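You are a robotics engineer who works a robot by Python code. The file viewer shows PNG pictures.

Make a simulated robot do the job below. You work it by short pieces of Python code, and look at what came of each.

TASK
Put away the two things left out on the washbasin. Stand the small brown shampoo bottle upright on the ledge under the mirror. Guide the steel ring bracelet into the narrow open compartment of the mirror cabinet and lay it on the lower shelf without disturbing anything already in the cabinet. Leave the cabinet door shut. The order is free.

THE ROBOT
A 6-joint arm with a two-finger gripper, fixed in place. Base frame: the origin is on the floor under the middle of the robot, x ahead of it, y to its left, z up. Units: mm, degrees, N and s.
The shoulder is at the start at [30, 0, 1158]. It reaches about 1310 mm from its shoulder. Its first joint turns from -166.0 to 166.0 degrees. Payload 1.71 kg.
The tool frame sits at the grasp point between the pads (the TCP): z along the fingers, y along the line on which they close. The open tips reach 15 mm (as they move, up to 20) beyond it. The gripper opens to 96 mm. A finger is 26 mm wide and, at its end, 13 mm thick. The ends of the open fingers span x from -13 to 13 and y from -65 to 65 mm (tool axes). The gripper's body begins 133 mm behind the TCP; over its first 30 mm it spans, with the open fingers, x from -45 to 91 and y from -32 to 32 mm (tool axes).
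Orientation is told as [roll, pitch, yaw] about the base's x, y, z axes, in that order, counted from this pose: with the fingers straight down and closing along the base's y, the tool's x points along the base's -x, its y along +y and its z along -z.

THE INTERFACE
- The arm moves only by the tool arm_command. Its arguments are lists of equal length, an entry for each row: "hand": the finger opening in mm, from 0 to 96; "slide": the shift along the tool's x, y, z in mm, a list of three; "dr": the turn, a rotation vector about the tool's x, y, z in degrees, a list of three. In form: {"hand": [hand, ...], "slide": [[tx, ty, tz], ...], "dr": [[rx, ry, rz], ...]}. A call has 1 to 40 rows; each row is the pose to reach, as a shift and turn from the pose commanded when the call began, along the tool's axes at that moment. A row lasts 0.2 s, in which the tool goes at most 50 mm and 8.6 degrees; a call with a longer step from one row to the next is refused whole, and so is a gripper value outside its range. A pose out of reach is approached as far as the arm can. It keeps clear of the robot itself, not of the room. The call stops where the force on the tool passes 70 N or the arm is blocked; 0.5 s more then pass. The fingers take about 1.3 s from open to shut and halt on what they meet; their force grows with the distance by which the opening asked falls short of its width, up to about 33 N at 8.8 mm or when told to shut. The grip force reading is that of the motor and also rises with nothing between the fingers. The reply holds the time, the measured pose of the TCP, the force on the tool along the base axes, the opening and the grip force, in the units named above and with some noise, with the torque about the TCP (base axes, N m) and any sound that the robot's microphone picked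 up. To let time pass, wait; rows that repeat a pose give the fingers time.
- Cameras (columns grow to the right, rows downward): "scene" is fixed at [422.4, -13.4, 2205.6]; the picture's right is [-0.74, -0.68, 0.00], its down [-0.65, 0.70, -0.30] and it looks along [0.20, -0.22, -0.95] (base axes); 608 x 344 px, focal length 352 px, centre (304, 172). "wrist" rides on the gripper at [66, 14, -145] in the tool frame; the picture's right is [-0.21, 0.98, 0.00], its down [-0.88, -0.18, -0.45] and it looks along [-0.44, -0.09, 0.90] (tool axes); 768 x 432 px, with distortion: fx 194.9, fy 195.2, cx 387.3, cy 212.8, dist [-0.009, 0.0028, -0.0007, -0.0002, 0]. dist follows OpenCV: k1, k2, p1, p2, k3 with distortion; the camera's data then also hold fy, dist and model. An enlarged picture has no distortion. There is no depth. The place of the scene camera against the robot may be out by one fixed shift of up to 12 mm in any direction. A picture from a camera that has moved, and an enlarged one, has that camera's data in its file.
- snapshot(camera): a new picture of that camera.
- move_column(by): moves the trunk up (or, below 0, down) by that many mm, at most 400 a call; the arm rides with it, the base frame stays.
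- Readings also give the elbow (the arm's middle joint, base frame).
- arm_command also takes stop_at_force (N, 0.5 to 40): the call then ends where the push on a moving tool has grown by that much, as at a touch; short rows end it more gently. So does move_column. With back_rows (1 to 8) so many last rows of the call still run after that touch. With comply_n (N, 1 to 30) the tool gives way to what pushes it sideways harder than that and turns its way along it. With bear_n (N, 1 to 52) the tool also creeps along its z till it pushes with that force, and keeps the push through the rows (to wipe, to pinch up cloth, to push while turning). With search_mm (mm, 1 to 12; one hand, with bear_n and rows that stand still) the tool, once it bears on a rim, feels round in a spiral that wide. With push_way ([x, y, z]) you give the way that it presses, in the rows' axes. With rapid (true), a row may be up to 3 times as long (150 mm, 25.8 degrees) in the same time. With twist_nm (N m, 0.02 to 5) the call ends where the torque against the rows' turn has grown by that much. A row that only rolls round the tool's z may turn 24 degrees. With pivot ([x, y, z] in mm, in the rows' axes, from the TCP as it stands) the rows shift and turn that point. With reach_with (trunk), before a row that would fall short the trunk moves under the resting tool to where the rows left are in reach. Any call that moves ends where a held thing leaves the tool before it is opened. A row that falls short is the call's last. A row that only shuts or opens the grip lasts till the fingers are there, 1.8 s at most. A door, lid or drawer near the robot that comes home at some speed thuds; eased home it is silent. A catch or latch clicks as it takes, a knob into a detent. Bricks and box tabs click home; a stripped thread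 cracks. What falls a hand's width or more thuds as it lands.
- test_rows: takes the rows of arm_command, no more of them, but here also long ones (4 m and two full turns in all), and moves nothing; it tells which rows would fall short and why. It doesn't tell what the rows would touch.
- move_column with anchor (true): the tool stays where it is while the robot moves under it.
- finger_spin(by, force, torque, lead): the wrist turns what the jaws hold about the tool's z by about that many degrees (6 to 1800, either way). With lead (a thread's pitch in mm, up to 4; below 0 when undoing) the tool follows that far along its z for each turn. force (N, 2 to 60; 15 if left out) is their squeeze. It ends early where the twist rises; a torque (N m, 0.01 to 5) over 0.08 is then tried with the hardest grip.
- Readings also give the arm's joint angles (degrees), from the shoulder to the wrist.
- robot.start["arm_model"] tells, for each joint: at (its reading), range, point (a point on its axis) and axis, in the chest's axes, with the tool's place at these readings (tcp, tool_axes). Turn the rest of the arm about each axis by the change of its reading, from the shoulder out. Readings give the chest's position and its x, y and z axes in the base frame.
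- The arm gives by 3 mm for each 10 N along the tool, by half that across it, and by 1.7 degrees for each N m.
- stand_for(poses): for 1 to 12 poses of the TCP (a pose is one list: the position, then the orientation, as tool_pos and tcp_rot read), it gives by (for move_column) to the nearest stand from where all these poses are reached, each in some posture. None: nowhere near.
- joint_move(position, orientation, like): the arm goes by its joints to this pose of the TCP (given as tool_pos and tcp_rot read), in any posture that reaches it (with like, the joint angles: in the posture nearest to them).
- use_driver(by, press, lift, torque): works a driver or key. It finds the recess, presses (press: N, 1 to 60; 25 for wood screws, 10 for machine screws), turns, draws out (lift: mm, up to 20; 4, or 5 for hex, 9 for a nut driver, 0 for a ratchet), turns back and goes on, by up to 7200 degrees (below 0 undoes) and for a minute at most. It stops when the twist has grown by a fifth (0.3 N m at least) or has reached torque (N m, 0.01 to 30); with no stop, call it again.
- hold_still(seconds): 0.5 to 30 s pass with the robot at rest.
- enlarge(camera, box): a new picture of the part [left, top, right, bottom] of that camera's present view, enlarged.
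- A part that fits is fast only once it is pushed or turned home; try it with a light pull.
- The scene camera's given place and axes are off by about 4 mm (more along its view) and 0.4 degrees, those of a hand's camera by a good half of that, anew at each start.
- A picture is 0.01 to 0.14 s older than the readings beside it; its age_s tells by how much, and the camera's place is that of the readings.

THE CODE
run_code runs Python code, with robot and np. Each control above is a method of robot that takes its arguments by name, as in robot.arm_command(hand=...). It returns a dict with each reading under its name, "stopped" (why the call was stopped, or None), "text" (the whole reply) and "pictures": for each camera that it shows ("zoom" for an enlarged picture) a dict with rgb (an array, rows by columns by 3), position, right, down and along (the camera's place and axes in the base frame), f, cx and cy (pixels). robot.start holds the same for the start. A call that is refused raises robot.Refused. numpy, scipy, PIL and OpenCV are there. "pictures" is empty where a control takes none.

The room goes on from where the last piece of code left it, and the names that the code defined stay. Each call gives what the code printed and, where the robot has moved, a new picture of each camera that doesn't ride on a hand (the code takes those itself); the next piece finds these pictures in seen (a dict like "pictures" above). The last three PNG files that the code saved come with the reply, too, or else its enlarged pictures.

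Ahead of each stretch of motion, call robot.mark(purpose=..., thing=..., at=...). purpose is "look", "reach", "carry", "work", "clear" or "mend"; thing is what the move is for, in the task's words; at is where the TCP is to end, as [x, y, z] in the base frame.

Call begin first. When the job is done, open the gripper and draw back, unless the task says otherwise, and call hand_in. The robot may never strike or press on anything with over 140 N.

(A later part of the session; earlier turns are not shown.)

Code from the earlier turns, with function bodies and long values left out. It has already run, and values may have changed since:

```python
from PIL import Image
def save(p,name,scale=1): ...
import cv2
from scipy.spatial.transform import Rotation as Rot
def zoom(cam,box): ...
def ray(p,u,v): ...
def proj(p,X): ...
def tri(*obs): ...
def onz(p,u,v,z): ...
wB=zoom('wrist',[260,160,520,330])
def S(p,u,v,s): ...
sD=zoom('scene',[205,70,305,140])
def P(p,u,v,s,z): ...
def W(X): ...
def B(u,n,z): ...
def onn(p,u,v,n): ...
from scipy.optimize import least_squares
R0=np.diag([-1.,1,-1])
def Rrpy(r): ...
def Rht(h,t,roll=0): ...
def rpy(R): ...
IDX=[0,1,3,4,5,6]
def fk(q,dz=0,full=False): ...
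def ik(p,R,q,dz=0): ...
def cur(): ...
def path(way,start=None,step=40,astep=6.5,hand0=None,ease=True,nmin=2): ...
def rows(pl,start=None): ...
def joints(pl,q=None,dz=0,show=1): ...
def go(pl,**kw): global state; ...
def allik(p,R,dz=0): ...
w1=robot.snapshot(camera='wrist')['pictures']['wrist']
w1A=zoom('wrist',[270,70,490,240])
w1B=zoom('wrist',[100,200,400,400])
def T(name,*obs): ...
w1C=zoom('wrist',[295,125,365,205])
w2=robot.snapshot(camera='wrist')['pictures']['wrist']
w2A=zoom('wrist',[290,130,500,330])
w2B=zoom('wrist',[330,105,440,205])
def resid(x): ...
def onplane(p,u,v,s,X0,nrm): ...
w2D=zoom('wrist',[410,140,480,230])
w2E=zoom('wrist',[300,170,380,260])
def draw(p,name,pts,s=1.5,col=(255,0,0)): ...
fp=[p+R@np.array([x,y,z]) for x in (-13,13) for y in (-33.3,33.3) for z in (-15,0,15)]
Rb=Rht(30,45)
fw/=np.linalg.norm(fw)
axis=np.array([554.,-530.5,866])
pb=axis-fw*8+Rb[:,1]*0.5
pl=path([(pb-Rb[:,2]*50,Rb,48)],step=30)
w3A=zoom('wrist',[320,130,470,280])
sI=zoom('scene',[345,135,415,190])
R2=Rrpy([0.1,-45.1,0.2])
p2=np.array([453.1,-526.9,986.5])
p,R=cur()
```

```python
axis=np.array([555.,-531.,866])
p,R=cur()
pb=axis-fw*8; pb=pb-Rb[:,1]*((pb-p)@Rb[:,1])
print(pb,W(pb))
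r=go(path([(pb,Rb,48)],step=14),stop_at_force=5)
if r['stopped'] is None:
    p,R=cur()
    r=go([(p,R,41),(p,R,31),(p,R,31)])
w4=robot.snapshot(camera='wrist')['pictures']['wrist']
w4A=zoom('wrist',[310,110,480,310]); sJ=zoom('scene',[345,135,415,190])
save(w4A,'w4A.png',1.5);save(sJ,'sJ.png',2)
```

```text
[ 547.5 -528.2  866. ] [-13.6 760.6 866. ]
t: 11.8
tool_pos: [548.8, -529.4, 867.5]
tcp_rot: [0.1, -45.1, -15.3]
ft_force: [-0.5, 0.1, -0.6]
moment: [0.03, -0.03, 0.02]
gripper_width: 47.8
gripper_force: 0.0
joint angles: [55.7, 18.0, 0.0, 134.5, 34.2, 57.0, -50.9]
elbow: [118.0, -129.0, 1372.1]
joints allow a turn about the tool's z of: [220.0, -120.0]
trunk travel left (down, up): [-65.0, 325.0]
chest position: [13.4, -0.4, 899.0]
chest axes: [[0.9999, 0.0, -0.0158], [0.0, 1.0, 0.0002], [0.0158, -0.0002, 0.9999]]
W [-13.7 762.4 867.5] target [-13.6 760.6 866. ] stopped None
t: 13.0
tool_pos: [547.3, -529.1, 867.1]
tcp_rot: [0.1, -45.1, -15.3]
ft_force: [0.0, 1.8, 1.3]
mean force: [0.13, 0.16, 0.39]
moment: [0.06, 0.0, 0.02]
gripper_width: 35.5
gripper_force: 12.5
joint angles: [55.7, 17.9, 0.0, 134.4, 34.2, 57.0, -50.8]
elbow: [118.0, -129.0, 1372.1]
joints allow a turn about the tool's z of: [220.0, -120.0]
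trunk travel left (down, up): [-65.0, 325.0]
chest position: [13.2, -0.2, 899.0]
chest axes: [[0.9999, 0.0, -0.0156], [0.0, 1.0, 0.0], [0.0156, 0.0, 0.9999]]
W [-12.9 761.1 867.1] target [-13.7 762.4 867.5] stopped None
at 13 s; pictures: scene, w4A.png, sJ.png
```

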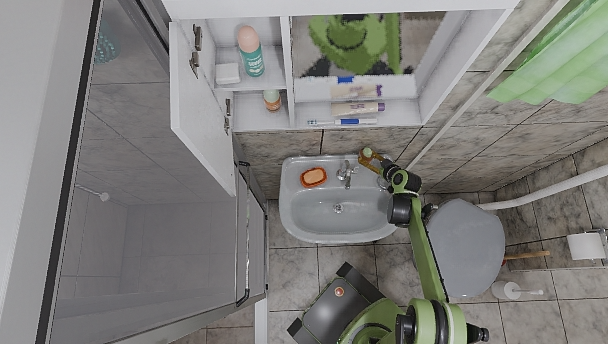

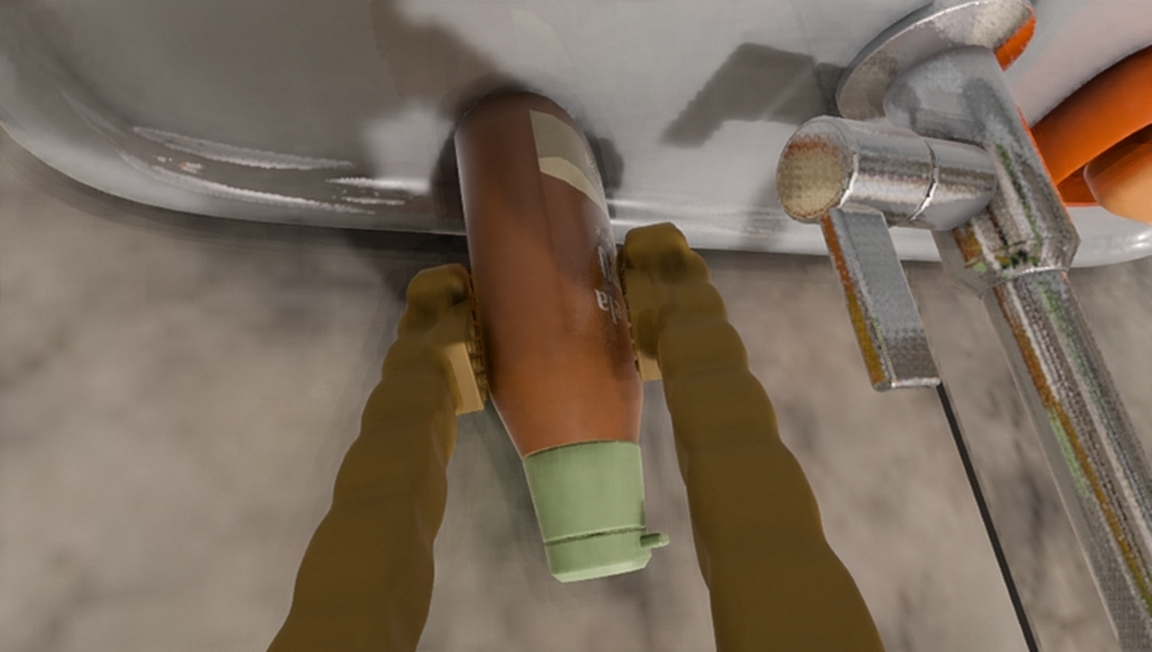

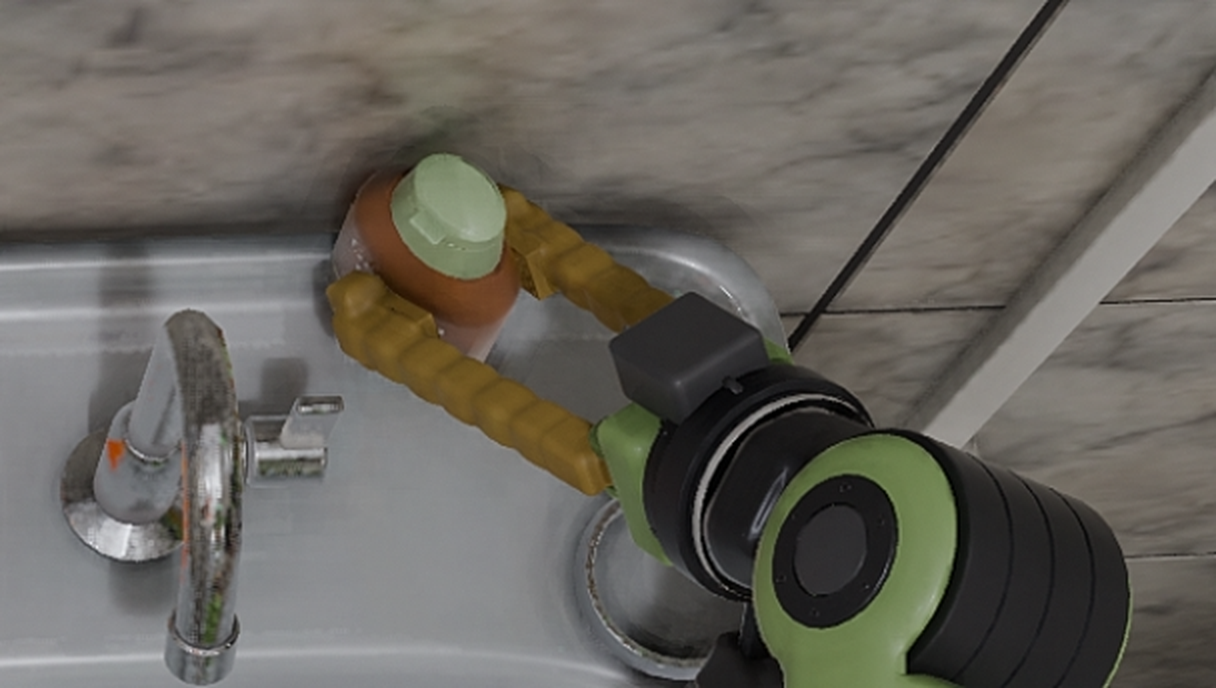

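```python
p,R=cur(); w=W(p)
RL=Rht(0,45)
robot.mark(purpose='carry',thing='small brown shampoo bottle',at=[float(x) for x in B(-15,709,1420)])
way=[(B(w[0]+3,w[1]-10,w[2]+30),R,27),(B(0,680,1010),Rht(25,45),27),(B(-8,600,1200),Rht(12,45),27),(B(-15,590,1370),Rht(2,45),27),(B(-15,622,1445),RL,27)]
pl=[(p,R,27)]+path(way,hand0=27,step=38)
print(len(pl),robot.test_rows(**rows(pl))['text'])
go(pl)
w5=robot.snapshot(camera='wrist')['pictures']['wrist']
w5A=zoom('wrist',[270,90,520,310]); sK=zoom('scene',[335,75,455,175])
save(w5,'w5.png',1.5);save(w5A,'w5A.png',1.5);save(sK,'sK.png',2)
```

```text
19 would fall short: row 10, 11, 12, 13, 14, 15, 16, 17, 18, 19 (row 10: the arm would meet the robot's body; short by 31.0 mm and 2.0 degrees; the last pose is in reach with the trunk moved by 200.0 mm; with reach_with the robot looks for a place from which the rows are in reach)
t: 15.7
tool_pos: [445.4, -439.9, 1115.1]
tcp_rot: [0.1, -45.0, -26.5]
ft_force: [-0.7, -0.3, -0.9]
moment: [-0.05, 0.0, 0.0]
gripper_width: 35.5
gripper_force: 25.0
joint angles: [56.8, -14.1, 0.0, 100.6, 27.8, 52.1, -40.0]
elbow: [-37.7, 103.5, 1383.6]
out of reach, approached as far as the arm can: row 10 (row 10: the arm would meet the robot's body; short by 32.0 mm and 2.0 degrees)
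joints allow a turn about the tool's z of: [210.0, -130.0]
trunk travel left (down, up): [-65.0, 325.0]
chest position: [13.2, -0.3, 899.0]
chest axes: [[0.9999, 0.0, -0.0156], [0.0, 1.0, 0.0001], [0.0156, -0.0001, 0.9999]]
W [  -3.9  626.  1115.1] target [ -15.  622. 1445.] stopped None
at 16 s; pictures: scene, w5.png, w5A.png, sK.png
```

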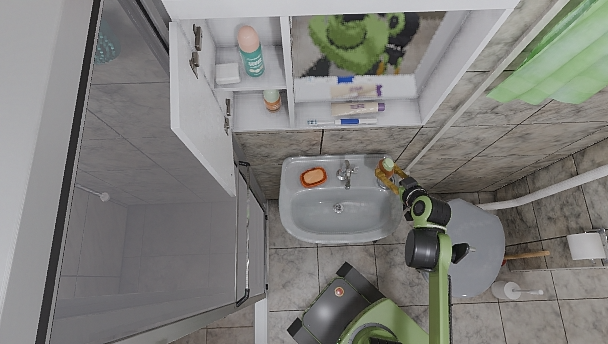

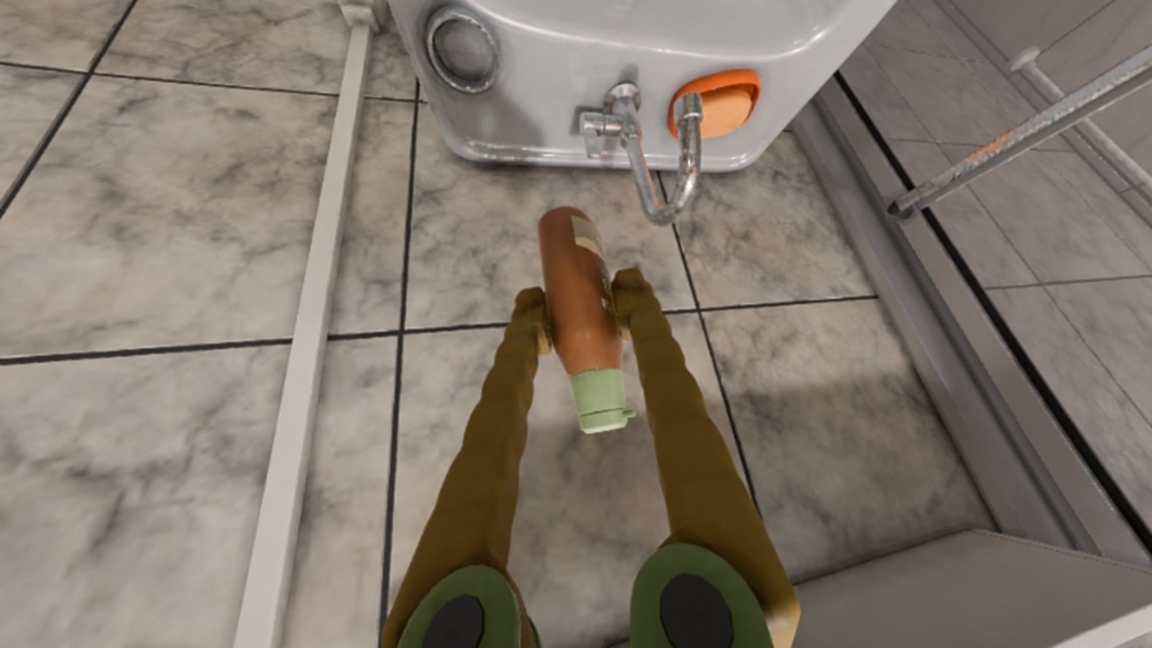

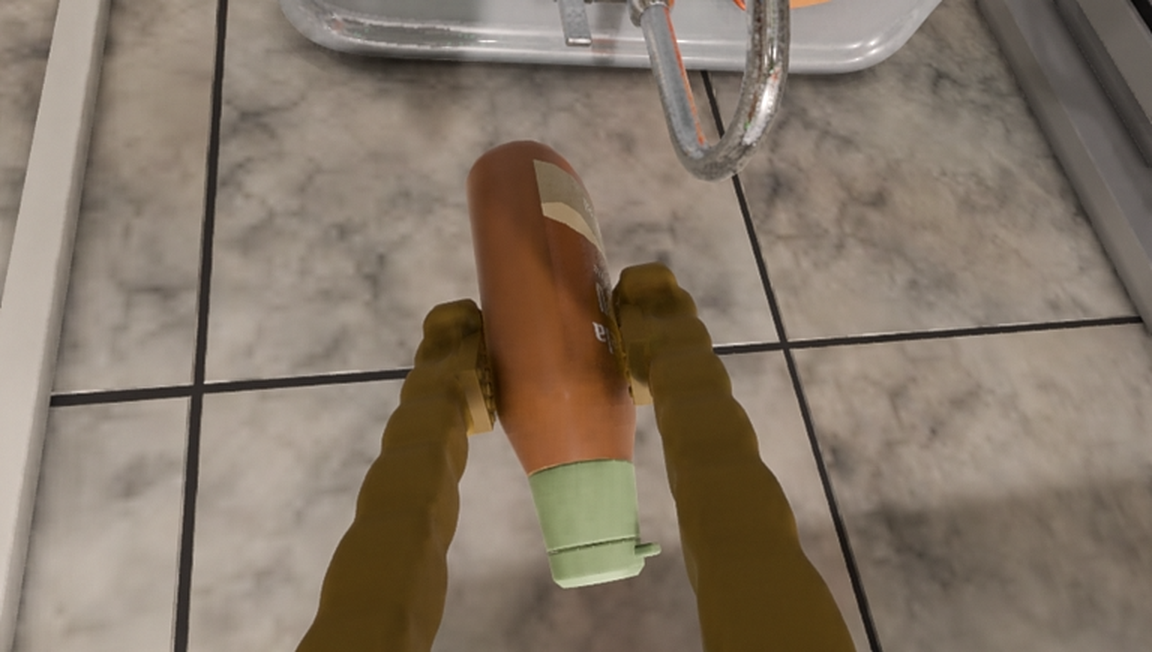

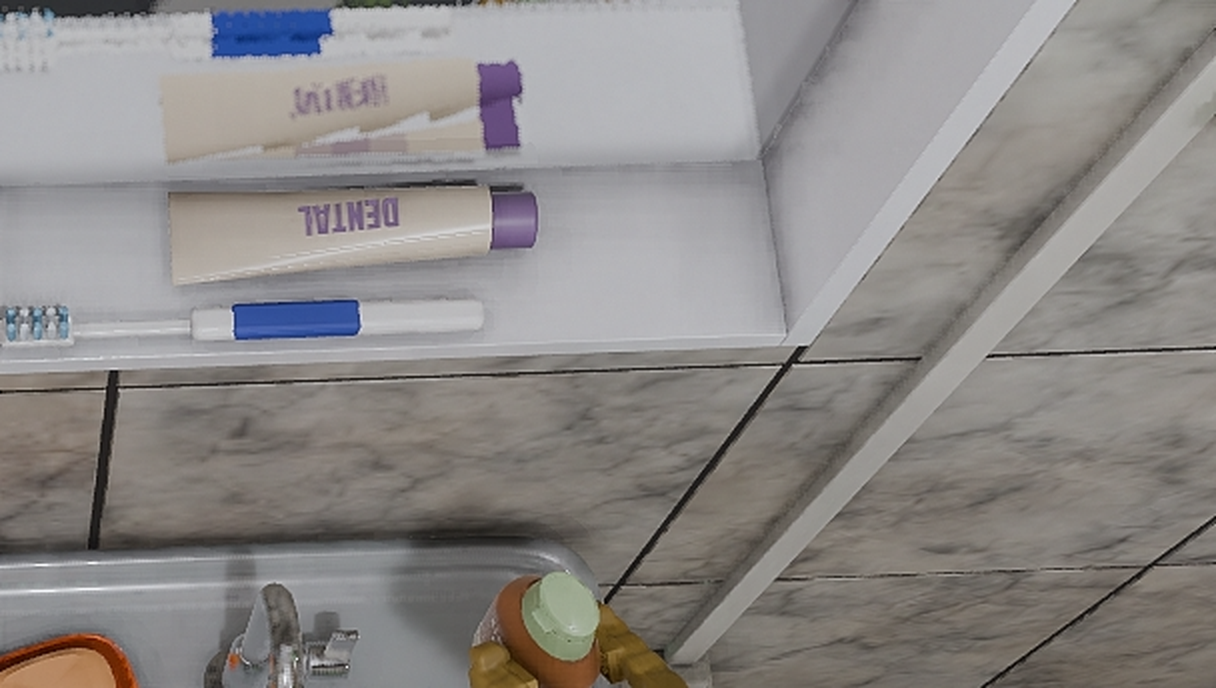

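```python
def pose6(p,R): return [float(x) for x in np.r_[p,rpy(R)]]
def sf(lst):
    r=robot.stand_for(poses=[pose6(*x) for x in lst]); return r['text']
keys={'preledge':(B(-15,626,1440),RL),'ledge':(B(-15,709,1420),RL),'back':(B(-15,620,1480),RL),'mid':(B(0,620,1200),Rht(20,45)),'mid2':(B(0,620,1000),Rht(30,45)),'ring':(B(39,650,830),Rht(45,45)),'precomp':(B(-350,620,1400),Rht(45,45)),'comp':(B(-424,700,1385),Rht(45,45)),'door0':(B(-480,530,1450),Rht(20,50)),'door1':(B(-320,650,1450),Rht(20,50))}
for k,v in keys.items(): print(k,sf([v]))
print('all',sf(list(keys.values())))
p,R=cur();w=W(p)
for n_,z_,h in [(626,1130,18),(626,1200,18),(626,1300,18),(626,1445,18),(626,1445,0),(640,1200,18),(640,1300,30),(600,1115,18),(580,1000,18),(550,900,18),(709,1420,0)]:
    print(n_,z_,h,robot.test_rows(**rows([(B(w[0],n_,z_),Rht(h,45),27)]))['text'])
```

```text
preledge by: 200.0
ledge by: 100.0
back by: 300.0
mid by: 100.0
mid2 by: 0.0
ring by: 0.0
precomp by: 0.0
comp by: 100.0
door0 by: 100.0
door1 by: 100.0
all by: None
626 1130 18 would fall short: row 1 (row 1: the arm would meet the robot's body; short by 14.0 mm and 1.0 degrees; the last pose is in reach with the trunk moved by 50.0 mm; with reach_with the robot looks for a place from which the rows are in reach)
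626 1200 18 would fall short: row 1 (row 1: the arm would meet the robot's body; short by 83.0 mm and 0.0 degrees; the last pose is in reach with the trunk moved by 100.0 mm; with reach_with the robot looks for a place from which the rows are in reach)
626 1300 18 would fall short: row 1 (row 1: the arm would meet the robot's body; short by 183.0 mm and 0.0 degrees; the last pose is in reach with the trunk moved by 200.0 mm; with reach_with the robot looks for a place from which the rows are in reach)
626 1445 18 would fall short: row 1 (row 1: the arm would meet the robot's body; short by 328.0 mm and 0.0 degrees; the last pose is in reach with the trunk moved by -50.0 mm; with reach_with the robot looks for a place from which the rows are in reach)
626 1445 0 would fall short: row 1 (row 1: the arm would meet the robot's body; short by 330.0 mm and 19.0 degrees; the last pose is in reach with the trunk moved by 200.0 mm; with reach_with the robot looks for a place from which the rows are in reach)
640 1200 18 would fall short: row 1 (row 1: the arm would meet the robot's body; short by 78.0 mm and 0.0 degrees; another posture of the arm reaches the last pose; with reach_with the robot looks for a place from which the rows are in reach)
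640 1300 30 would fall short: row 1 (row 1: the arm would meet the robot's body; short by 93.0 mm and 6.0 degrees; another posture of the arm reaches the last pose; with reach_with the robot looks for a place from which the rows are in reach)
600 1115 18 would fall short: row 1 (row 1: the arm would meet the robot's body; short by 26.0 mm and 1.0 degrees; the last pose is in reach with the trunk moved by 100.0 mm; with reach_with the robot looks for a place from which the rows are in reach)
580 1000 18 would fall short: row 1 (row 1: the arm would meet the robot's body; short by 123.0 mm and 0.0 degrees; the last pose is in reach with the trunk moved by 50.0 mm; with reach_with the robot looks for a place from which the rows are in reach)
550 900 18 would fall short: row 1 (row 1: the arm would meet the robot's body; short by 227.0 mm and 0.0 degrees; another posture of the arm reaches the last pose; with reach_with the robot looks for a place from which the rows are in reach)
709 1420 0 would fall short: row 1 (row 1: the arm would meet the robot's body; short by 218.0 mm and 13.0 degrees; another posture of the arm reaches the last pose; with reach_with the robot looks for a place from which the rows are in reach)
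at 16 s; pictures: scene
```

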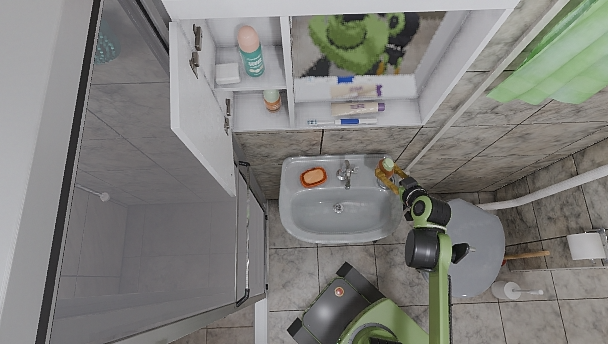

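```python
p,R=cur()
print('TCP',W(p))
print('cap (scene)',W(P(sK,566,600,2,p[2]+59.5)),'shoulder far end',W(P(sK,500,590,2,p[2]+15)),W(P(sK,525,575,2,p[2]+20)))
print('ledge front (scene)',W(P(sK,600,338,2,1362)),W(P(sK,783,333,2,1362)),'back',W(P(sK,762,160,2,1362)),'tube cap',W(P(sK,538,220,2,1376)),'brush end',W(P(sK,484,314,2,1368)))
# scene bias at TCP height from the grasp: 
print('bottle shift in hand: ',proj(w4A,w4A['position']+ray(*S(w4A,600,570,1.5))[1]*100))
for nm,pp,uv,(pt,Rt) in (('w4',w4A,(600,572),(np.array([547.3,-529.1,867.1]),Rrpy([0.1,-45.1,-15.3]))),('w5',w5A,(598,579),(p,R))):
    d=Rt.T@ray(*S(pp,*uv,1.5))[1];print(nm,d*100)
for nm,pp,uv,(pt,Rt) in (('w4',w4A,(512,91),(np.array([547.3,-529.1,867.1]),Rrpy([0.1,-45.1,-15.3]))),('w5',w5A,(522,141),(p,R))):
    d=Rt.T@ray(*S(pp,*uv,1.5))[1];print(nm,d*100)
```

```text
TCP [  -3.9  626.  1115.1]
cap (scene) [ -11.6  651.5 1174.6] shoulder far end [ -30.1  672.6 1130.1] [ -18.8  677.8 1135.1]
ledge front (scene) [ -37.   693.8 1362. ] [  33.1  692.9 1362. ] back [  35.3  767.  1362. ] tube cap [ -58.9  737.4 1376. ] brush end [ -81.6  702.9 1368. ]
bottle shift in hand:  [399.8 379.8]
w4 [-72.8  -7.8  68.1]
w5 [-72.6  -7.8  68.3]
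w4 [-8.1 -7.3 99.4]
w5 [-7.7 -6.6 99.5]
at 16 s; pictures: none, as the robot has not moved
```

```python
r=robot.move_column(by=325); state=dict(r); state['hand_cmd']=27; print(r['text']); print(W(np.array(r['tool_pos'])))
w6=robot.snapshot(camera='wrist')['pictures']['wrist']
w6A=zoom('wrist',[230,70,530,310]); sK=zoom('scene',[345,70,455,150])
save(w6,'w6.png',1.5);save(w6A,'w6A.png',1.5);save(sK,'sK.png',2)
```

```text
t: 19.2
tool_pos: [446.3, -440.2, 1344.2]
tcp_rot: [0.0, -45.0, -26.4]
ft_force: [-0.3, 0.2, -2.0]
moment: [0.03, 0.01, -0.01]
gripper_width: 35.5
gripper_force: 24.6
joint angles: [57.0, -14.4, 0.0, 99.6, 27.9, 52.2, -40.2]
elbow: [-40.2, 105.1, 1607.9]
out of reach, approached as far as the arm can: row 1 (row 1: the arm would meet the robot's body; short by 60.0 mm and 0.0 degrees)
trunk travel left (down, up): [-288.0, 102.0]
chest position: [16.8, -0.4, 1122.1]
chest axes: [[0.9999, 0.0, -0.0154], [0.0, 1.0, 0.0], [0.0154, 0.0, 0.9999]]
stops so far: 1
stopped: the arm was blocked (arm near the robot's body); the commanded pose is now the measured one
[  -4.3  626.9 1344.2]
at 19 s; pictures: scene, w6.png, w6A.png, sK.png
```

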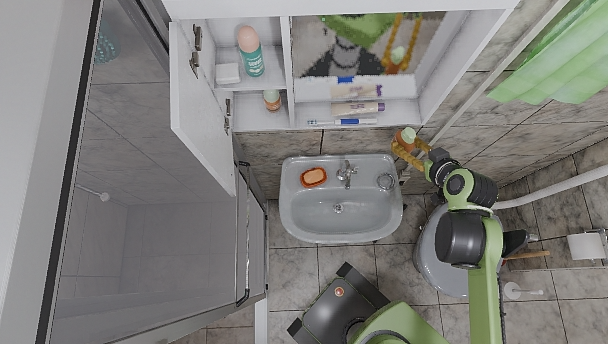

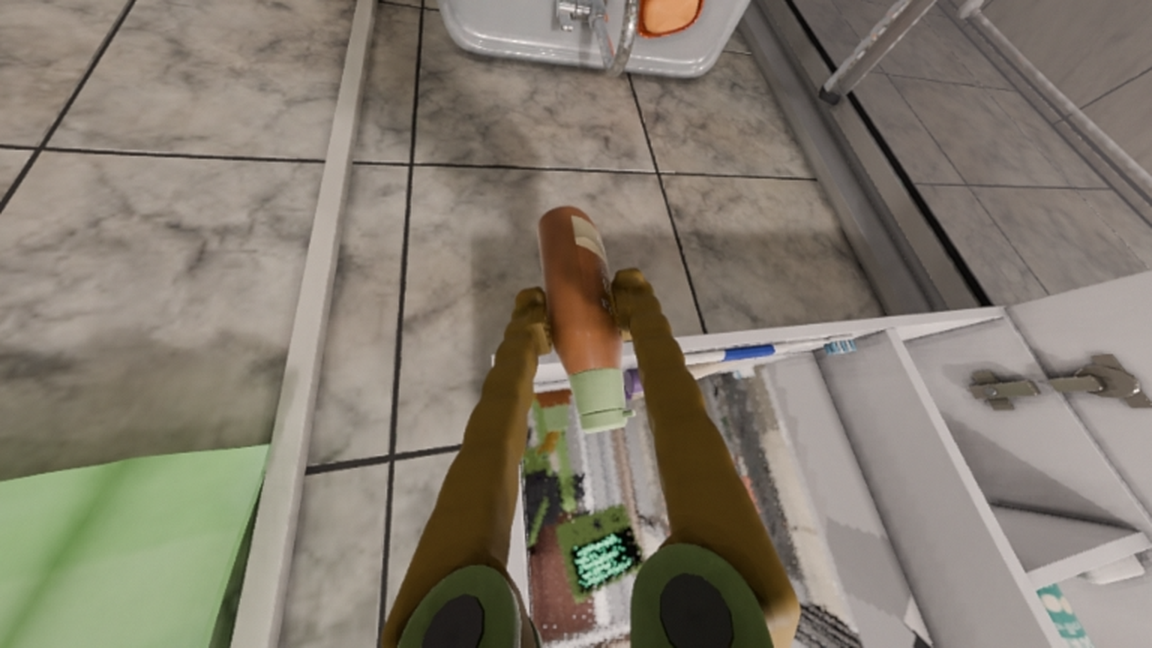

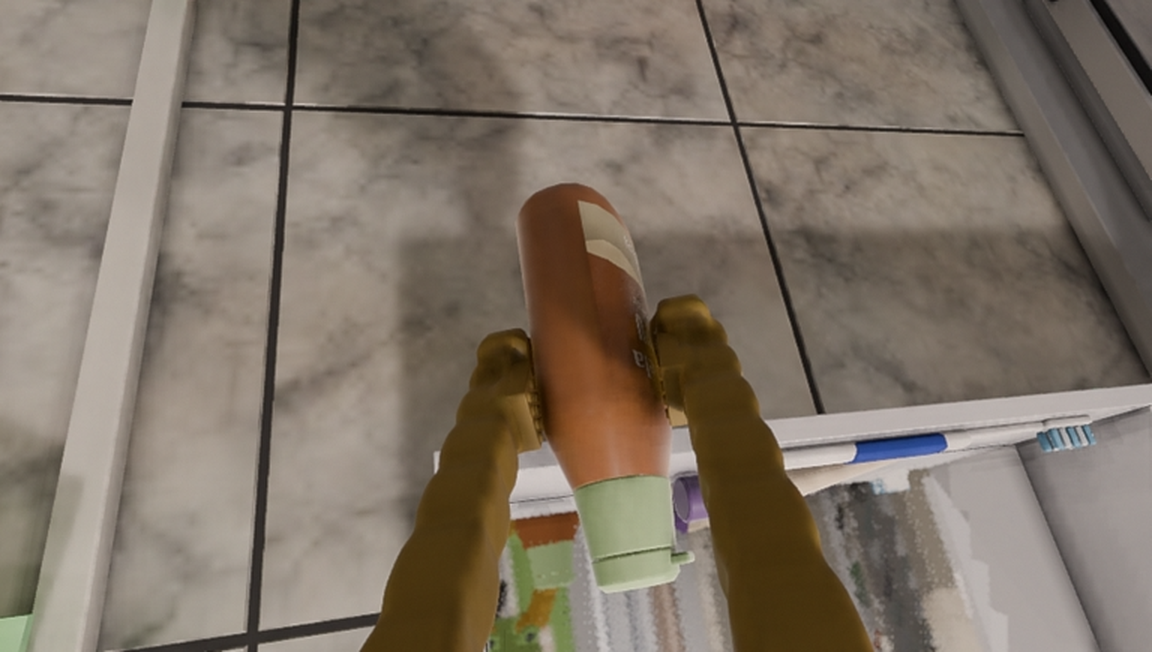

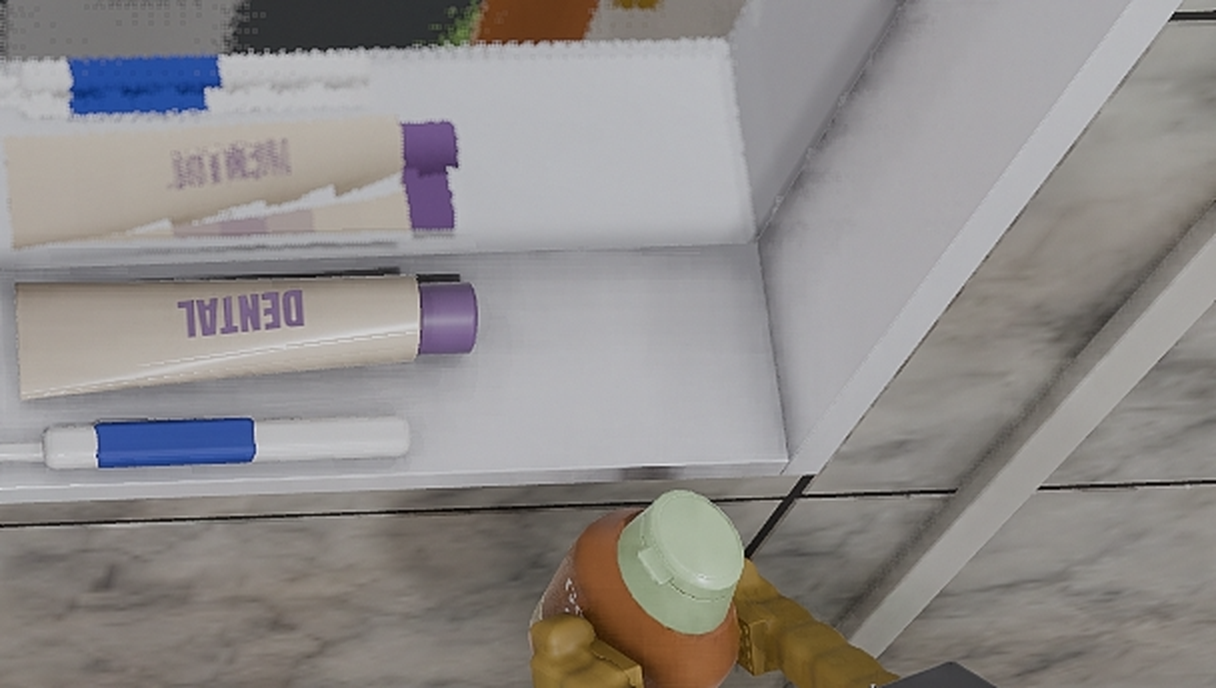

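```python
data=[([36.1,-1.3,0,60.3,0.4,89.3,-36.0],[453.4,-289.0,1626.3],[-0.2,0.2,-0.1],1158.2),
([35.6,-1.0,0,60.4,0.3,89.3,-35.6],[454.3,-286.2,1367.3],[-0.2,0.2,-0.1],899.1),
([66.7,8.2,0,119.0,43.7,73.7,-73.5],[453.1,-526.9,986.5],[0.1,-45.1,0.2],899),
([58.1,12.4,0,131.0,35.4,58.3,-53.2],[512.4,-518.8,900.1],[0.1,-45.1,-15.3],899),
([55.7,17.9,0,134.4,34.2,57.0,-50.8],[547.3,-529.1,867.1],[0.1,-45.1,-15.3],899),
([56.8,-14.1,0,100.6,27.8,52.1,-40.0],[445.4,-439.9,1115.1],[0.1,-45.0,-26.5],899),
([57.0,-14.4,0,99.6,27.9,52.2,-40.2],[446.3,-440.2,1344.2],[0,-45.0,-26.4],1122.1)]
def rx(a,d): return Rot.from_rotvec(np.array(a,float)*np.radians(d)).as_matrix()
def fk2(q,cz,par):
    L1,L2,d,e,L3,x0=par
    R1=rx([0,0,-1],q[0]); s=np.sin;c=np.cos;a=np.radians(q[1]);b=np.radians(q[3])
    el=np.array([x0,0,cz])+R1@np.array([L1*s(a),0,L1*c(a)])
    wr=el+R1@np.array([L2*s(b)+d,0,L2*c(b)+e])
    R=R1@rx([1,0,0],q[4])@rx([0,1,0],q[5]-90)@rx([0,0,-1],q[6])@R0
    tcp=wr+R[:,2]*L3
    Sg=rx([0,1,0],0.89)
    return Sg@tcp,Sg@R,Sg@el,Sg@wr
s=least_squares(lambda par:np.concatenate([fk2(q,cz,par)[0]-np.array(p) for q,p,r,cz in data]),[500,460,100,0,252,12])
PAR=s.x;print(PAR,np.abs(s.fun).max(),[rpy(fk2(q,cz,PAR)[1])-np.array(r) for q,p,r,cz in data])
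def ik2(p,R,cz,q=None):
    q=np.array(state['joint angles'] if q is None else q,float)
    def f(x):
        qq=np.zeros(7);qq[IDX]=x;a,b,_,_=fk2(qq,cz,PAR)
        return np.r_[a-p,300*Rot.from_matrix(b@R.T).as_rotvec()]
    s=least_squares(f,q[IDX]);qq=np.zeros(7);qq[IDX]=s.x;return qq
cz=state['chest position'][2]
for u_,n_,z_,h,t in [(-4,627,1440,18.5,45),(-4,635,1440,18.5,45),(-4,627,1440,18.5,40),(-4,627,1440,30,45),(-4,627,1440,40,45),(-4,627,1440,18.5,35),(-4,627,1440,18.5,30),(-15,709,1430,0,45),(-15,690,1430,0,45),(-15,670,1430,0,45),(-15,650,1430,0,45),(-15,650,1430,0,35),(-15,627,1344,0,45),(-15,600,1250,0,45),(-15,560,1200,0,45),(-200,560,1344,20,45),(-200,520,1344,20,45),(-300,500,1400,20,45)]:
    X=B(u_,n_,z_);Rr=Rht(h,t)
    print((u_,n_,z_,h,t),ik2(X,Rr,cz)[IDX],robot.test_rows(**rows([(X,Rr,27)]))['text'][:170])
```

```text
[501.5 461.9  99.6  -3.  252.1  29. ] 1.2340339521911687 [array([ 0.1, -0.1, -0. ]), array([ 0. , -0.1,  0.1]), array([ 0. , -0.1, -0. ]), array([-0.1, -0.1,  0.1]), array([ 0.1, -0.1,  0. ]), array([-0. ,  0.1,  0.1]), array([0.1, 0.1, 0. ])]
(-4, 627, 1440, 18.5, 45) [ 57.2 -15.2  87.6  28.   52.1 -40.3] would fall short: row 1 (row 1: the arm would meet the robot's body; short by 93.0 mm and 0.0 degrees; the last pose is in reach with the trunk moved by 100.0 mm; with re
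(-4, 635, 1440, 18.5, 45) [ 57.  -14.3  87.8  27.8  52.  -40.1] would fall short: row 1 (row 1: the arm would meet the robot's body; short by 92.0 mm and 0.0 degrees; the last pose is in reach with the trunk moved by 50.0 mm; with rea
(-4, 627, 1440, 18.5, 40) [ 56.2 -13.5  86.2  23.4  55.6 -36.9] would fall short: row 1 (row 1: the arm would meet the robot's body; short by 89.0 mm and 5.0 degrees; the last pose is in reach with the trunk moved by 50.0 mm; with rea
(-4, 627, 1440, 30, 45) [ 60.9 -12.7  88.3  36.6  60.2 -55.8] every row is in reach
(-4, 627, 1440, 40, 45) [ 63.2  -9.8  88.9  41.3  67.8 -66.6] every row is in reach
(-4, 627, 1440, 18.5, 35) [ 55.1 -11.7  84.9  19.4  59.3 -33.9] would fall short: row 1 (row 1: the arm would meet the robot's body; short by 29.0 mm and 3.0 degrees; another posture of the arm reaches the last pose; with reach_with t
(-4, 627, 1440, 18.5, 30) [ 54.1  -9.7  83.8  15.7  63.2 -31.2] every row is in reach
(-15, 709, 1430, 0, 45) [47.7 -7.9 90.2  3.4 44.5 -3.9] every row is in reach
(-15, 690, 1430, 0, 45) [ 47.8 -10.   89.9   3.5  44.5  -4. ] every row is in reach
(-15, 670, 1430, 0, 45) [ 47.9 -12.4  89.4   3.6  44.5  -4.2] would fall short: row 1 (row 1: the arm would meet the robot's body; short by 89.0 mm and 17.0 degrees; another posture of the arm reaches the last pose; with reach_with 
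(-15, 650, 1430, 0, 45) [ 48.1 -14.7  88.9   3.8  44.5  -4.4] would fall short: row 1 (row 1: the arm would meet the robot's body; short by 89.0 mm and 18.0 degrees; another posture of the arm reaches the last pose; with reach_with 
(-15, 650, 1430, 0, 35) [ 47.9 -10.7  86.3   2.7  54.5  -3.6] every row is in reach
(-15, 627, 1344, 0, 45) [ 48.1 -16.7  99.    3.8  44.5  -4.4] would fall short: row 1 (row 1: the arm would meet the robot's body; short by 11.0 mm and 18.0 degrees; another posture of the arm reaches the last pose; with reach_with 
(-15, 600, 1250, 0, 45) [ 48.2 -16.7 111.1   3.8  44.5  -4.5] would fall short: row 1 (row 1: the arm would meet the robot's body; short by 98.0 mm and 18.0 degrees; another posture of the arm reaches the last pose; with reach_with 
(-15, 560, 1200, 0, 45) [ 48.4 -19.1 117.1   4.1  44.5  -4.9] would fall short: row 1 (row 1: the arm would meet the robot's body; short by 158.0 mm and 19.0 degrees; another posture of the arm reaches the last pose; with reach_with
(-200, 560, 1344, 20, 45) [ 29.  -22.1  96.9   4.5  44.4  -5.8] would fall short: row 1 (row 1: the arm would meet the robot's body; short by 207.0 mm and 1.0 degrees; another posture of the arm reaches the last pose; with reach_with 
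(-200, 520, 1344, 20, 45) [ 27.1 -27.1  94.7   2.5  44.2  -3. ] would fall short: row 1 (row 1: the arm would meet the robot's body; short by 223.0 mm and 1.0 degrees; another posture of the arm reaches the last pose; with reach_with 
(-300, 500, 1400, 20, 45) [ 10.7 -24.1  89.1 -13.9  45.9  20.1] would fall short: row 1 (row 1: the arm would meet the robot's body; short by 327.0 mm and 1.0 degrees; another posture of the arm reaches the last pose; with reach_with
at 19 s; pictures: scene
```

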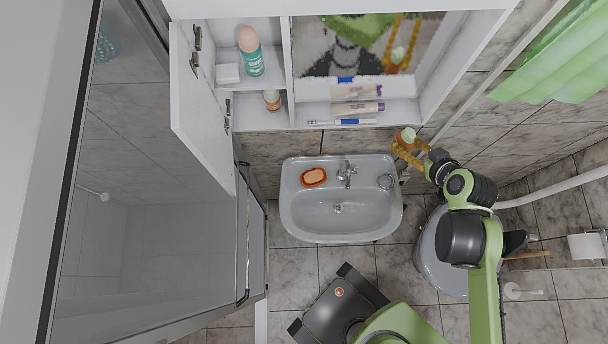

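```python
import re
qc=np.array(state['joint angles'],float)
def qpose(q): 
    a,b,_,_=fk2(np.array(q,float),cz,PAR);return (a,b,27)
for j4 in (70,90,110):
  out=[]
  for j1 in (65,57,48,40,30,20,10,0,-10,-20):
    j2s=np.arange(0,-31,-1.0)
    pl=[qpose([57,0,0,j4,20,52,-30]),qpose([(57+j1)/2,0,0,j4,20,52,-30])]+[qpose([j1,a,0,j4,20,52,-30]) for a in j2s]
    t=robot.test_rows(**rows(pl))['text']
    m=re.search(r'row (\d+)',t)
    out.append((j1,None if not m else (j2s[int(m.group(1))-3] if int(m.group(1))>=3 else 'r'+m.group(1))))
  print(j4,[(a,None if b is None else str(b)) for a,b in out])
```

```text
70 [(65, '-10.0'), (57, '-10.0'), (48, '-10.0'), (40, '-13.0'), (30, None), (20, None), (10, None), (0, None), (-10, None), (-20, None)]
90 [(65, '-16.0'), (57, '-14.0'), (48, None), (40, None), (30, None), (20, None), (10, None), (0, None), (-10, None), (-20, None)]
110 [(65, '-16.0'), (57, '-15.0'), (48, None), (40, None), (30, None), (20, None), (10, None), (0, None), (-10, None), (-20, None)]
at 19 s; pictures: scene
```

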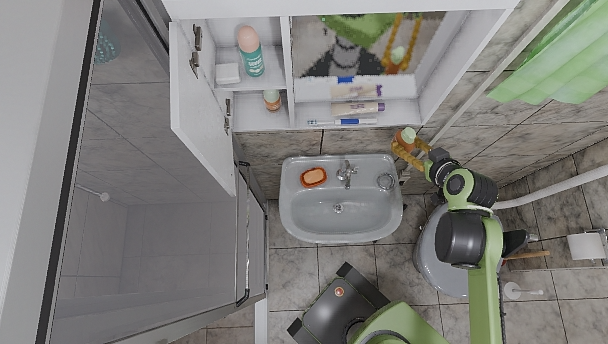

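```python
T('div bottom',S(wB,664,329,1.5),S(w6,893,328,1.5))
T('bristle',S(w1B,1072,520,1.5),S(w6A,1067,440,1.5))
T('blue right end',S(w1B,908,450,1.5),S(w6A,946,443,1.5))
T('ledge FR bottom outer',S(w1B,282,123,1.5),S(w6A,434,452,1.5))
T('ledge BL',S(w1B,1070,597,1.5),S(w6A,1016,446,1.5))
T('comp FL',S(sD,390,597,2),S(w6,1003,316,1.5))
p,R=cur()
# scene camera bias at this height, from the held bottle's cap
capT=p+np.array([R[0,2],R[1,2],0])/np.hypot(R[0,2],R[1,2])*8+[0,0,59.5]
print('cap true',W(capT),'scene',W(P(sK,697,540,2,capT[2])))
print('ledge scene',W(P(sK,600,464,2,1362)),W(P(sK,788,460,2,1362)),W(P(sK,757,242,2,1362)))
cands={
'a':[(B(-18,629,1385),Rht(15,45),27),(B(-22,634,1436),Rht(8,45),27),(B(-17,675,1440),Rht(2,45),27),(B(-15,709,1432),RL,27)],
'b':[(B(-12,629,1390),Rht(19,45),27),(B(-16,634,1436),Rht(18,45),27),(B(-16,675,1440),Rht(7,45),27),(B(-15,709,1432),RL,27)],
'c':[(B(-8,628,1390),Rht(23,45),27),(B(-12,633,1436),Rht(23,45),27),(B(-16,675,1440),Rht(9,45),27),(B(-15,709,1432),RL,27)],
'd':[(B(-25,629,1385),Rht(18,45),27),(B(-30,634,1436),Rht(14,45),27),(B(-20,675,1440),Rht(5,45),27),(B(-15,709,1432),RL,27)]}
for k,wy in cands.items():
    pl=path(wy,step=20);print(k,len(pl),robot.test_rows(**rows(pl))['text'][:150]);print([tuple(ik2(x[0],x[1],cz)[[0,1,3]].round(1).tolist()) for x in pl])
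```

```text
div bottom [-296.8  677.1 1364.6] [3.8, 3.8]
bristle [-246.1  685.4 1374.5] [0.7, 0.7]
blue right end [-175.1  684.5 1370.6] [2.5, 2.5]
ledge FR bottom outer [  47.3  678.5 1351.8] [0.9, 0.9]
ledge BL [-290.6  748.7 1366.3] [1.3, 1.3]
comp FL [-459.9  685.1 1365.1] [6.0, 6.0]
cap true [  -6.9  634.4 1403.7] scene [ -11.3  649.6 1403.7]
ledge scene [ -23.1  693.6 1362. ] [  34.4  692.5 1362. ] [  35.3  767.3 1362. ]
a 11 would fall short: row 1, 2, 3, 4, 5, 6, 7, 8 (row 1: the arm would meet the robot's body; short by 5.0 mm and 0.0 degrees; another posture of the arm 
[(56.6, -14.6, 99.0), (55.2, -15.3, 96.7), (54.0, -15.7, 94.4), (53.1, -16.0, 92.1), (52.2, -16.2, 89.9), (50.6, -16.2, 87.7), (49.2, -14.4, 87.8), (48.6, -12.5, 88.2), (48.1, -10.5, 88.7), (47.8, -8.5, 89.6), (47.7, -7.9, 90.0)]
b 10 would fall short: row 1, 2, 3, 4, 5, 6 (row 1: the arm would meet the robot's body; short by 4.0 mm and 0.0 degrees; another posture of the arm reache
[(56.9, -14.5, 98.9), (56.6, -14.9, 96.4), (56.2, -15.0, 93.9), (56.0, -15.0, 91.5), (55.7, -14.9, 89.1), (53.8, -14.0, 88.1), (51.6, -12.4, 88.2), (49.6, -10.6, 88.7), (48.1, -8.5, 89.6), (47.7, -7.9, 90.0)]
c 11 would fall short: row 5, 6, 7, 8 (row 5: the arm would meet the robot's body; short by 12.0 mm and 0.0 degrees; another posture of the arm reaches the
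[(57.3, -14.4, 99.0), (57.9, -14.3, 96.8), (58.2, -14.2, 94.6), (58.0, -14.2, 92.4), (57.9, -14.1, 90.2), (57.3, -13.7, 88.4), (54.6, -12.9, 88.3), (52.1, -11.8, 88.4), (49.9, -10.2, 88.8), (48.2, -8.5, 89.6), (47.7, -7.9, 90.0)]
d 11 would fall short: row 1, 2, 3, 4, 5, 6, 7 (row 1: the arm would meet the robot's body; short by 5.0 mm and 0.0 degrees; another posture of the arm rea
[(56.6, -14.6, 99.1), (55.3, -15.1, 97.0), (54.3, -15.4, 94.8), (53.7, -15.5, 92.5), (53.2, -15.6, 90.2), (52.1, -15.7, 87.9), (50.5, -14.2, 87.9), (49.6, -12.4, 88.2), (48.7, -10.4, 88.7), (47.9, -8.5, 89.6), (47.7, -7.9, 90.0)]
at 19 s; pictures: scene
```

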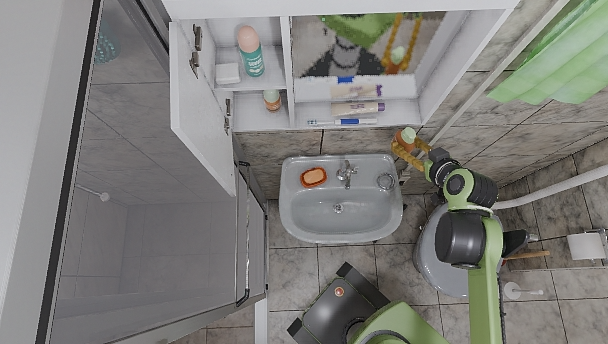

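```python
for z in (1345,1355,1365):
    print(z,[W(P(sK,u,v,2,z)) for u,v in [(640,508),(610,514),(585,530)]])
# bottle near edge from the wrist camera: shoulder/cap base near point and base near point
p,R=cur(); f_=np.array([R[0,2],R[1,2],0]);f_/=np.linalg.norm(f_)
for nm,uv,dz in (('base near',(565,184),-58),('cap base near',(622,476),31),('cap top near',(635,584),59)):
    X=P(w6A,*uv,1.5,p[2]+dz);print(nm,(X-p)@f_,(X-p)@R[:,1])
T('label corner',S(w2B,557,85,1.5),S(w3A,514,42,1.5))
T('base near',S(w2B,520,63,1.5),S(w3A,497,27,1.5))
T('cap base near',S(w2B,580,421,1.5),S(w3A,567,377,1.5))
cands={
'e':[(B(-8,629,1385),Rht(17,39),27),(B(-12,638,1432),Rht(12,37),27),(B(-15,678,1438),Rht(3,41),27),(B(-15,704,1432),RL,27)],
'f':[(B(-8,629,1385),Rht(19,40),27),(B(-12,638,1432),Rht(16,38),27),(B(-15,678,1438),Rht(5,41),27),(B(-15,704,1432),RL,27)]}
for k,wy in cands.items():
    pl=path(wy,step=20);print(k,len(pl),robot.test_rows(**rows(pl))['text'][:150]);print([tuple(ik2(x[0],x[1],cz)[[0,1,3]].round(1).tolist()) for x in pl])
```

```text
1345 [array([  -7.2,  686. , 1345. ]), array([ -16.8,  684.4, 1345. ]), array([ -25.1,  679.4, 1345. ])]
1355 [array([ -10.5,  681.6, 1355. ]), array([ -19.9,  680. , 1355. ]), array([ -28.2,  675.1, 1355. ])]
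1365 [array([ -13.8,  677.2, 1365. ]), array([ -23.1,  675.7, 1365. ]), array([ -31.3,  670.7, 1365. ])]
base near -14.305398436093716 2.626868558961538
cap base near 9.85630997903501 3.80601180217485
cap top near -83.51446924588159 9.982256050445677
label corner [ -5.7 738.9 821.9] [0.3, 0.3]
base near [ -6.5 750.3 806.3] [1.0, 1.0]
cap base near [-11.7 755.5 898.3] [1.4, 1.4]
e 10 would fall short: row 5 (row 5: the arm would meet the robot's body; short by 4.0 mm and 0.0 degrees; another posture of the arm reaches the last pose
[(56.7, -14.3, 98.6), (55.7, -13.7, 95.3), (54.8, -13.2, 92.5), (54.1, -12.9, 90.0), (53.3, -12.6, 87.6), (51.5, -11.8, 86.3), (49.9, -10.8, 86.8), (48.7, -9.7, 87.6), (47.9, -8.7, 89.2), (47.7, -8.4, 89.9)]
f 10 every row is in reach
[(56.8, -14.3, 98.6), (56.2, -13.7, 95.6), (55.7, -13.3, 92.9), (55.2, -12.9, 90.4), (54.5, -12.5, 88.0), (52.9, -11.7, 86.6), (51.0, -10.7, 86.9), (49.3, -9.6, 87.6), (48.1, -8.7, 89.2), (47.7, -8.4, 89.9)]
at 19 s; pictures: scene
```

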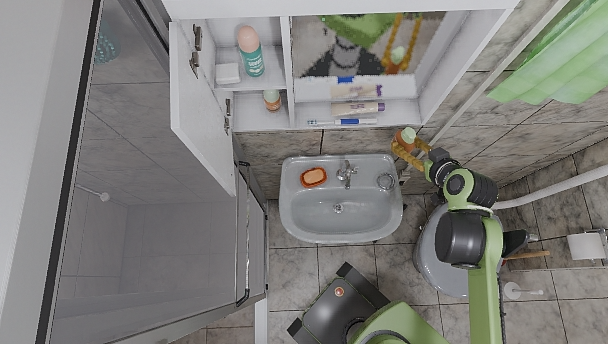

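```python
def safe_go(pl,**kw):
    t=robot.test_rows(**rows(pl))['text']
    if 'every row is in reach' not in t:
        print('NOT RUN:',t[:300]);return None
    return go(pl,**kw)
wy=[(B(-8,629,1387),Rht(19,39),27),(B(-12,638,1436),Rht(16,36),27),(B(-15,678,1442),Rht(5,40),27),(B(-15,703,1436),RL,27)]
r=safe_go(path(wy,step=18))
w7=robot.snapshot(camera='wrist')['pictures']['wrist']
w7A=zoom('wrist',[260,80,510,310]); sL=zoom('scene',[360,70,450,140])
save(w7,'w7.png',1.5);save(w7A,'w7A.png',1.5);save(sL,'sL.png',2)
```

```text
t: 22.6
tool_pos: [507.2, -487.7, 1434.9]
tcp_rot: [-0.3, -44.9, -44.7]
ft_force: [0.3, -0.1, -1.4]
moment: [0.0, 0.02, -0.01]
gripper_width: 35.5
gripper_force: 25.5
joint angles: [47.8, -8.5, 0.0, 89.5, 3.3, 44.6, -4.0]
elbow: [-19.3, 54.7, 1616.5]
joints allow a turn about the tool's z of: [170.0, -170.0]
trunk travel left (down, up): [-288.0, 102.0]
chest position: [16.9, -0.4, 1122.3]
chest axes: [[0.9999, 0.0, -0.0155], [0.0, 1.0, 0.0], [0.0155, 0.0, 0.9999]]
stops so far: 1
W [ -13.8  703.5 1434.9] target [ -15.  703. 1436.] stopped None
at 23 s; pictures: scene, w7.png, w7A.png, sL.png
```

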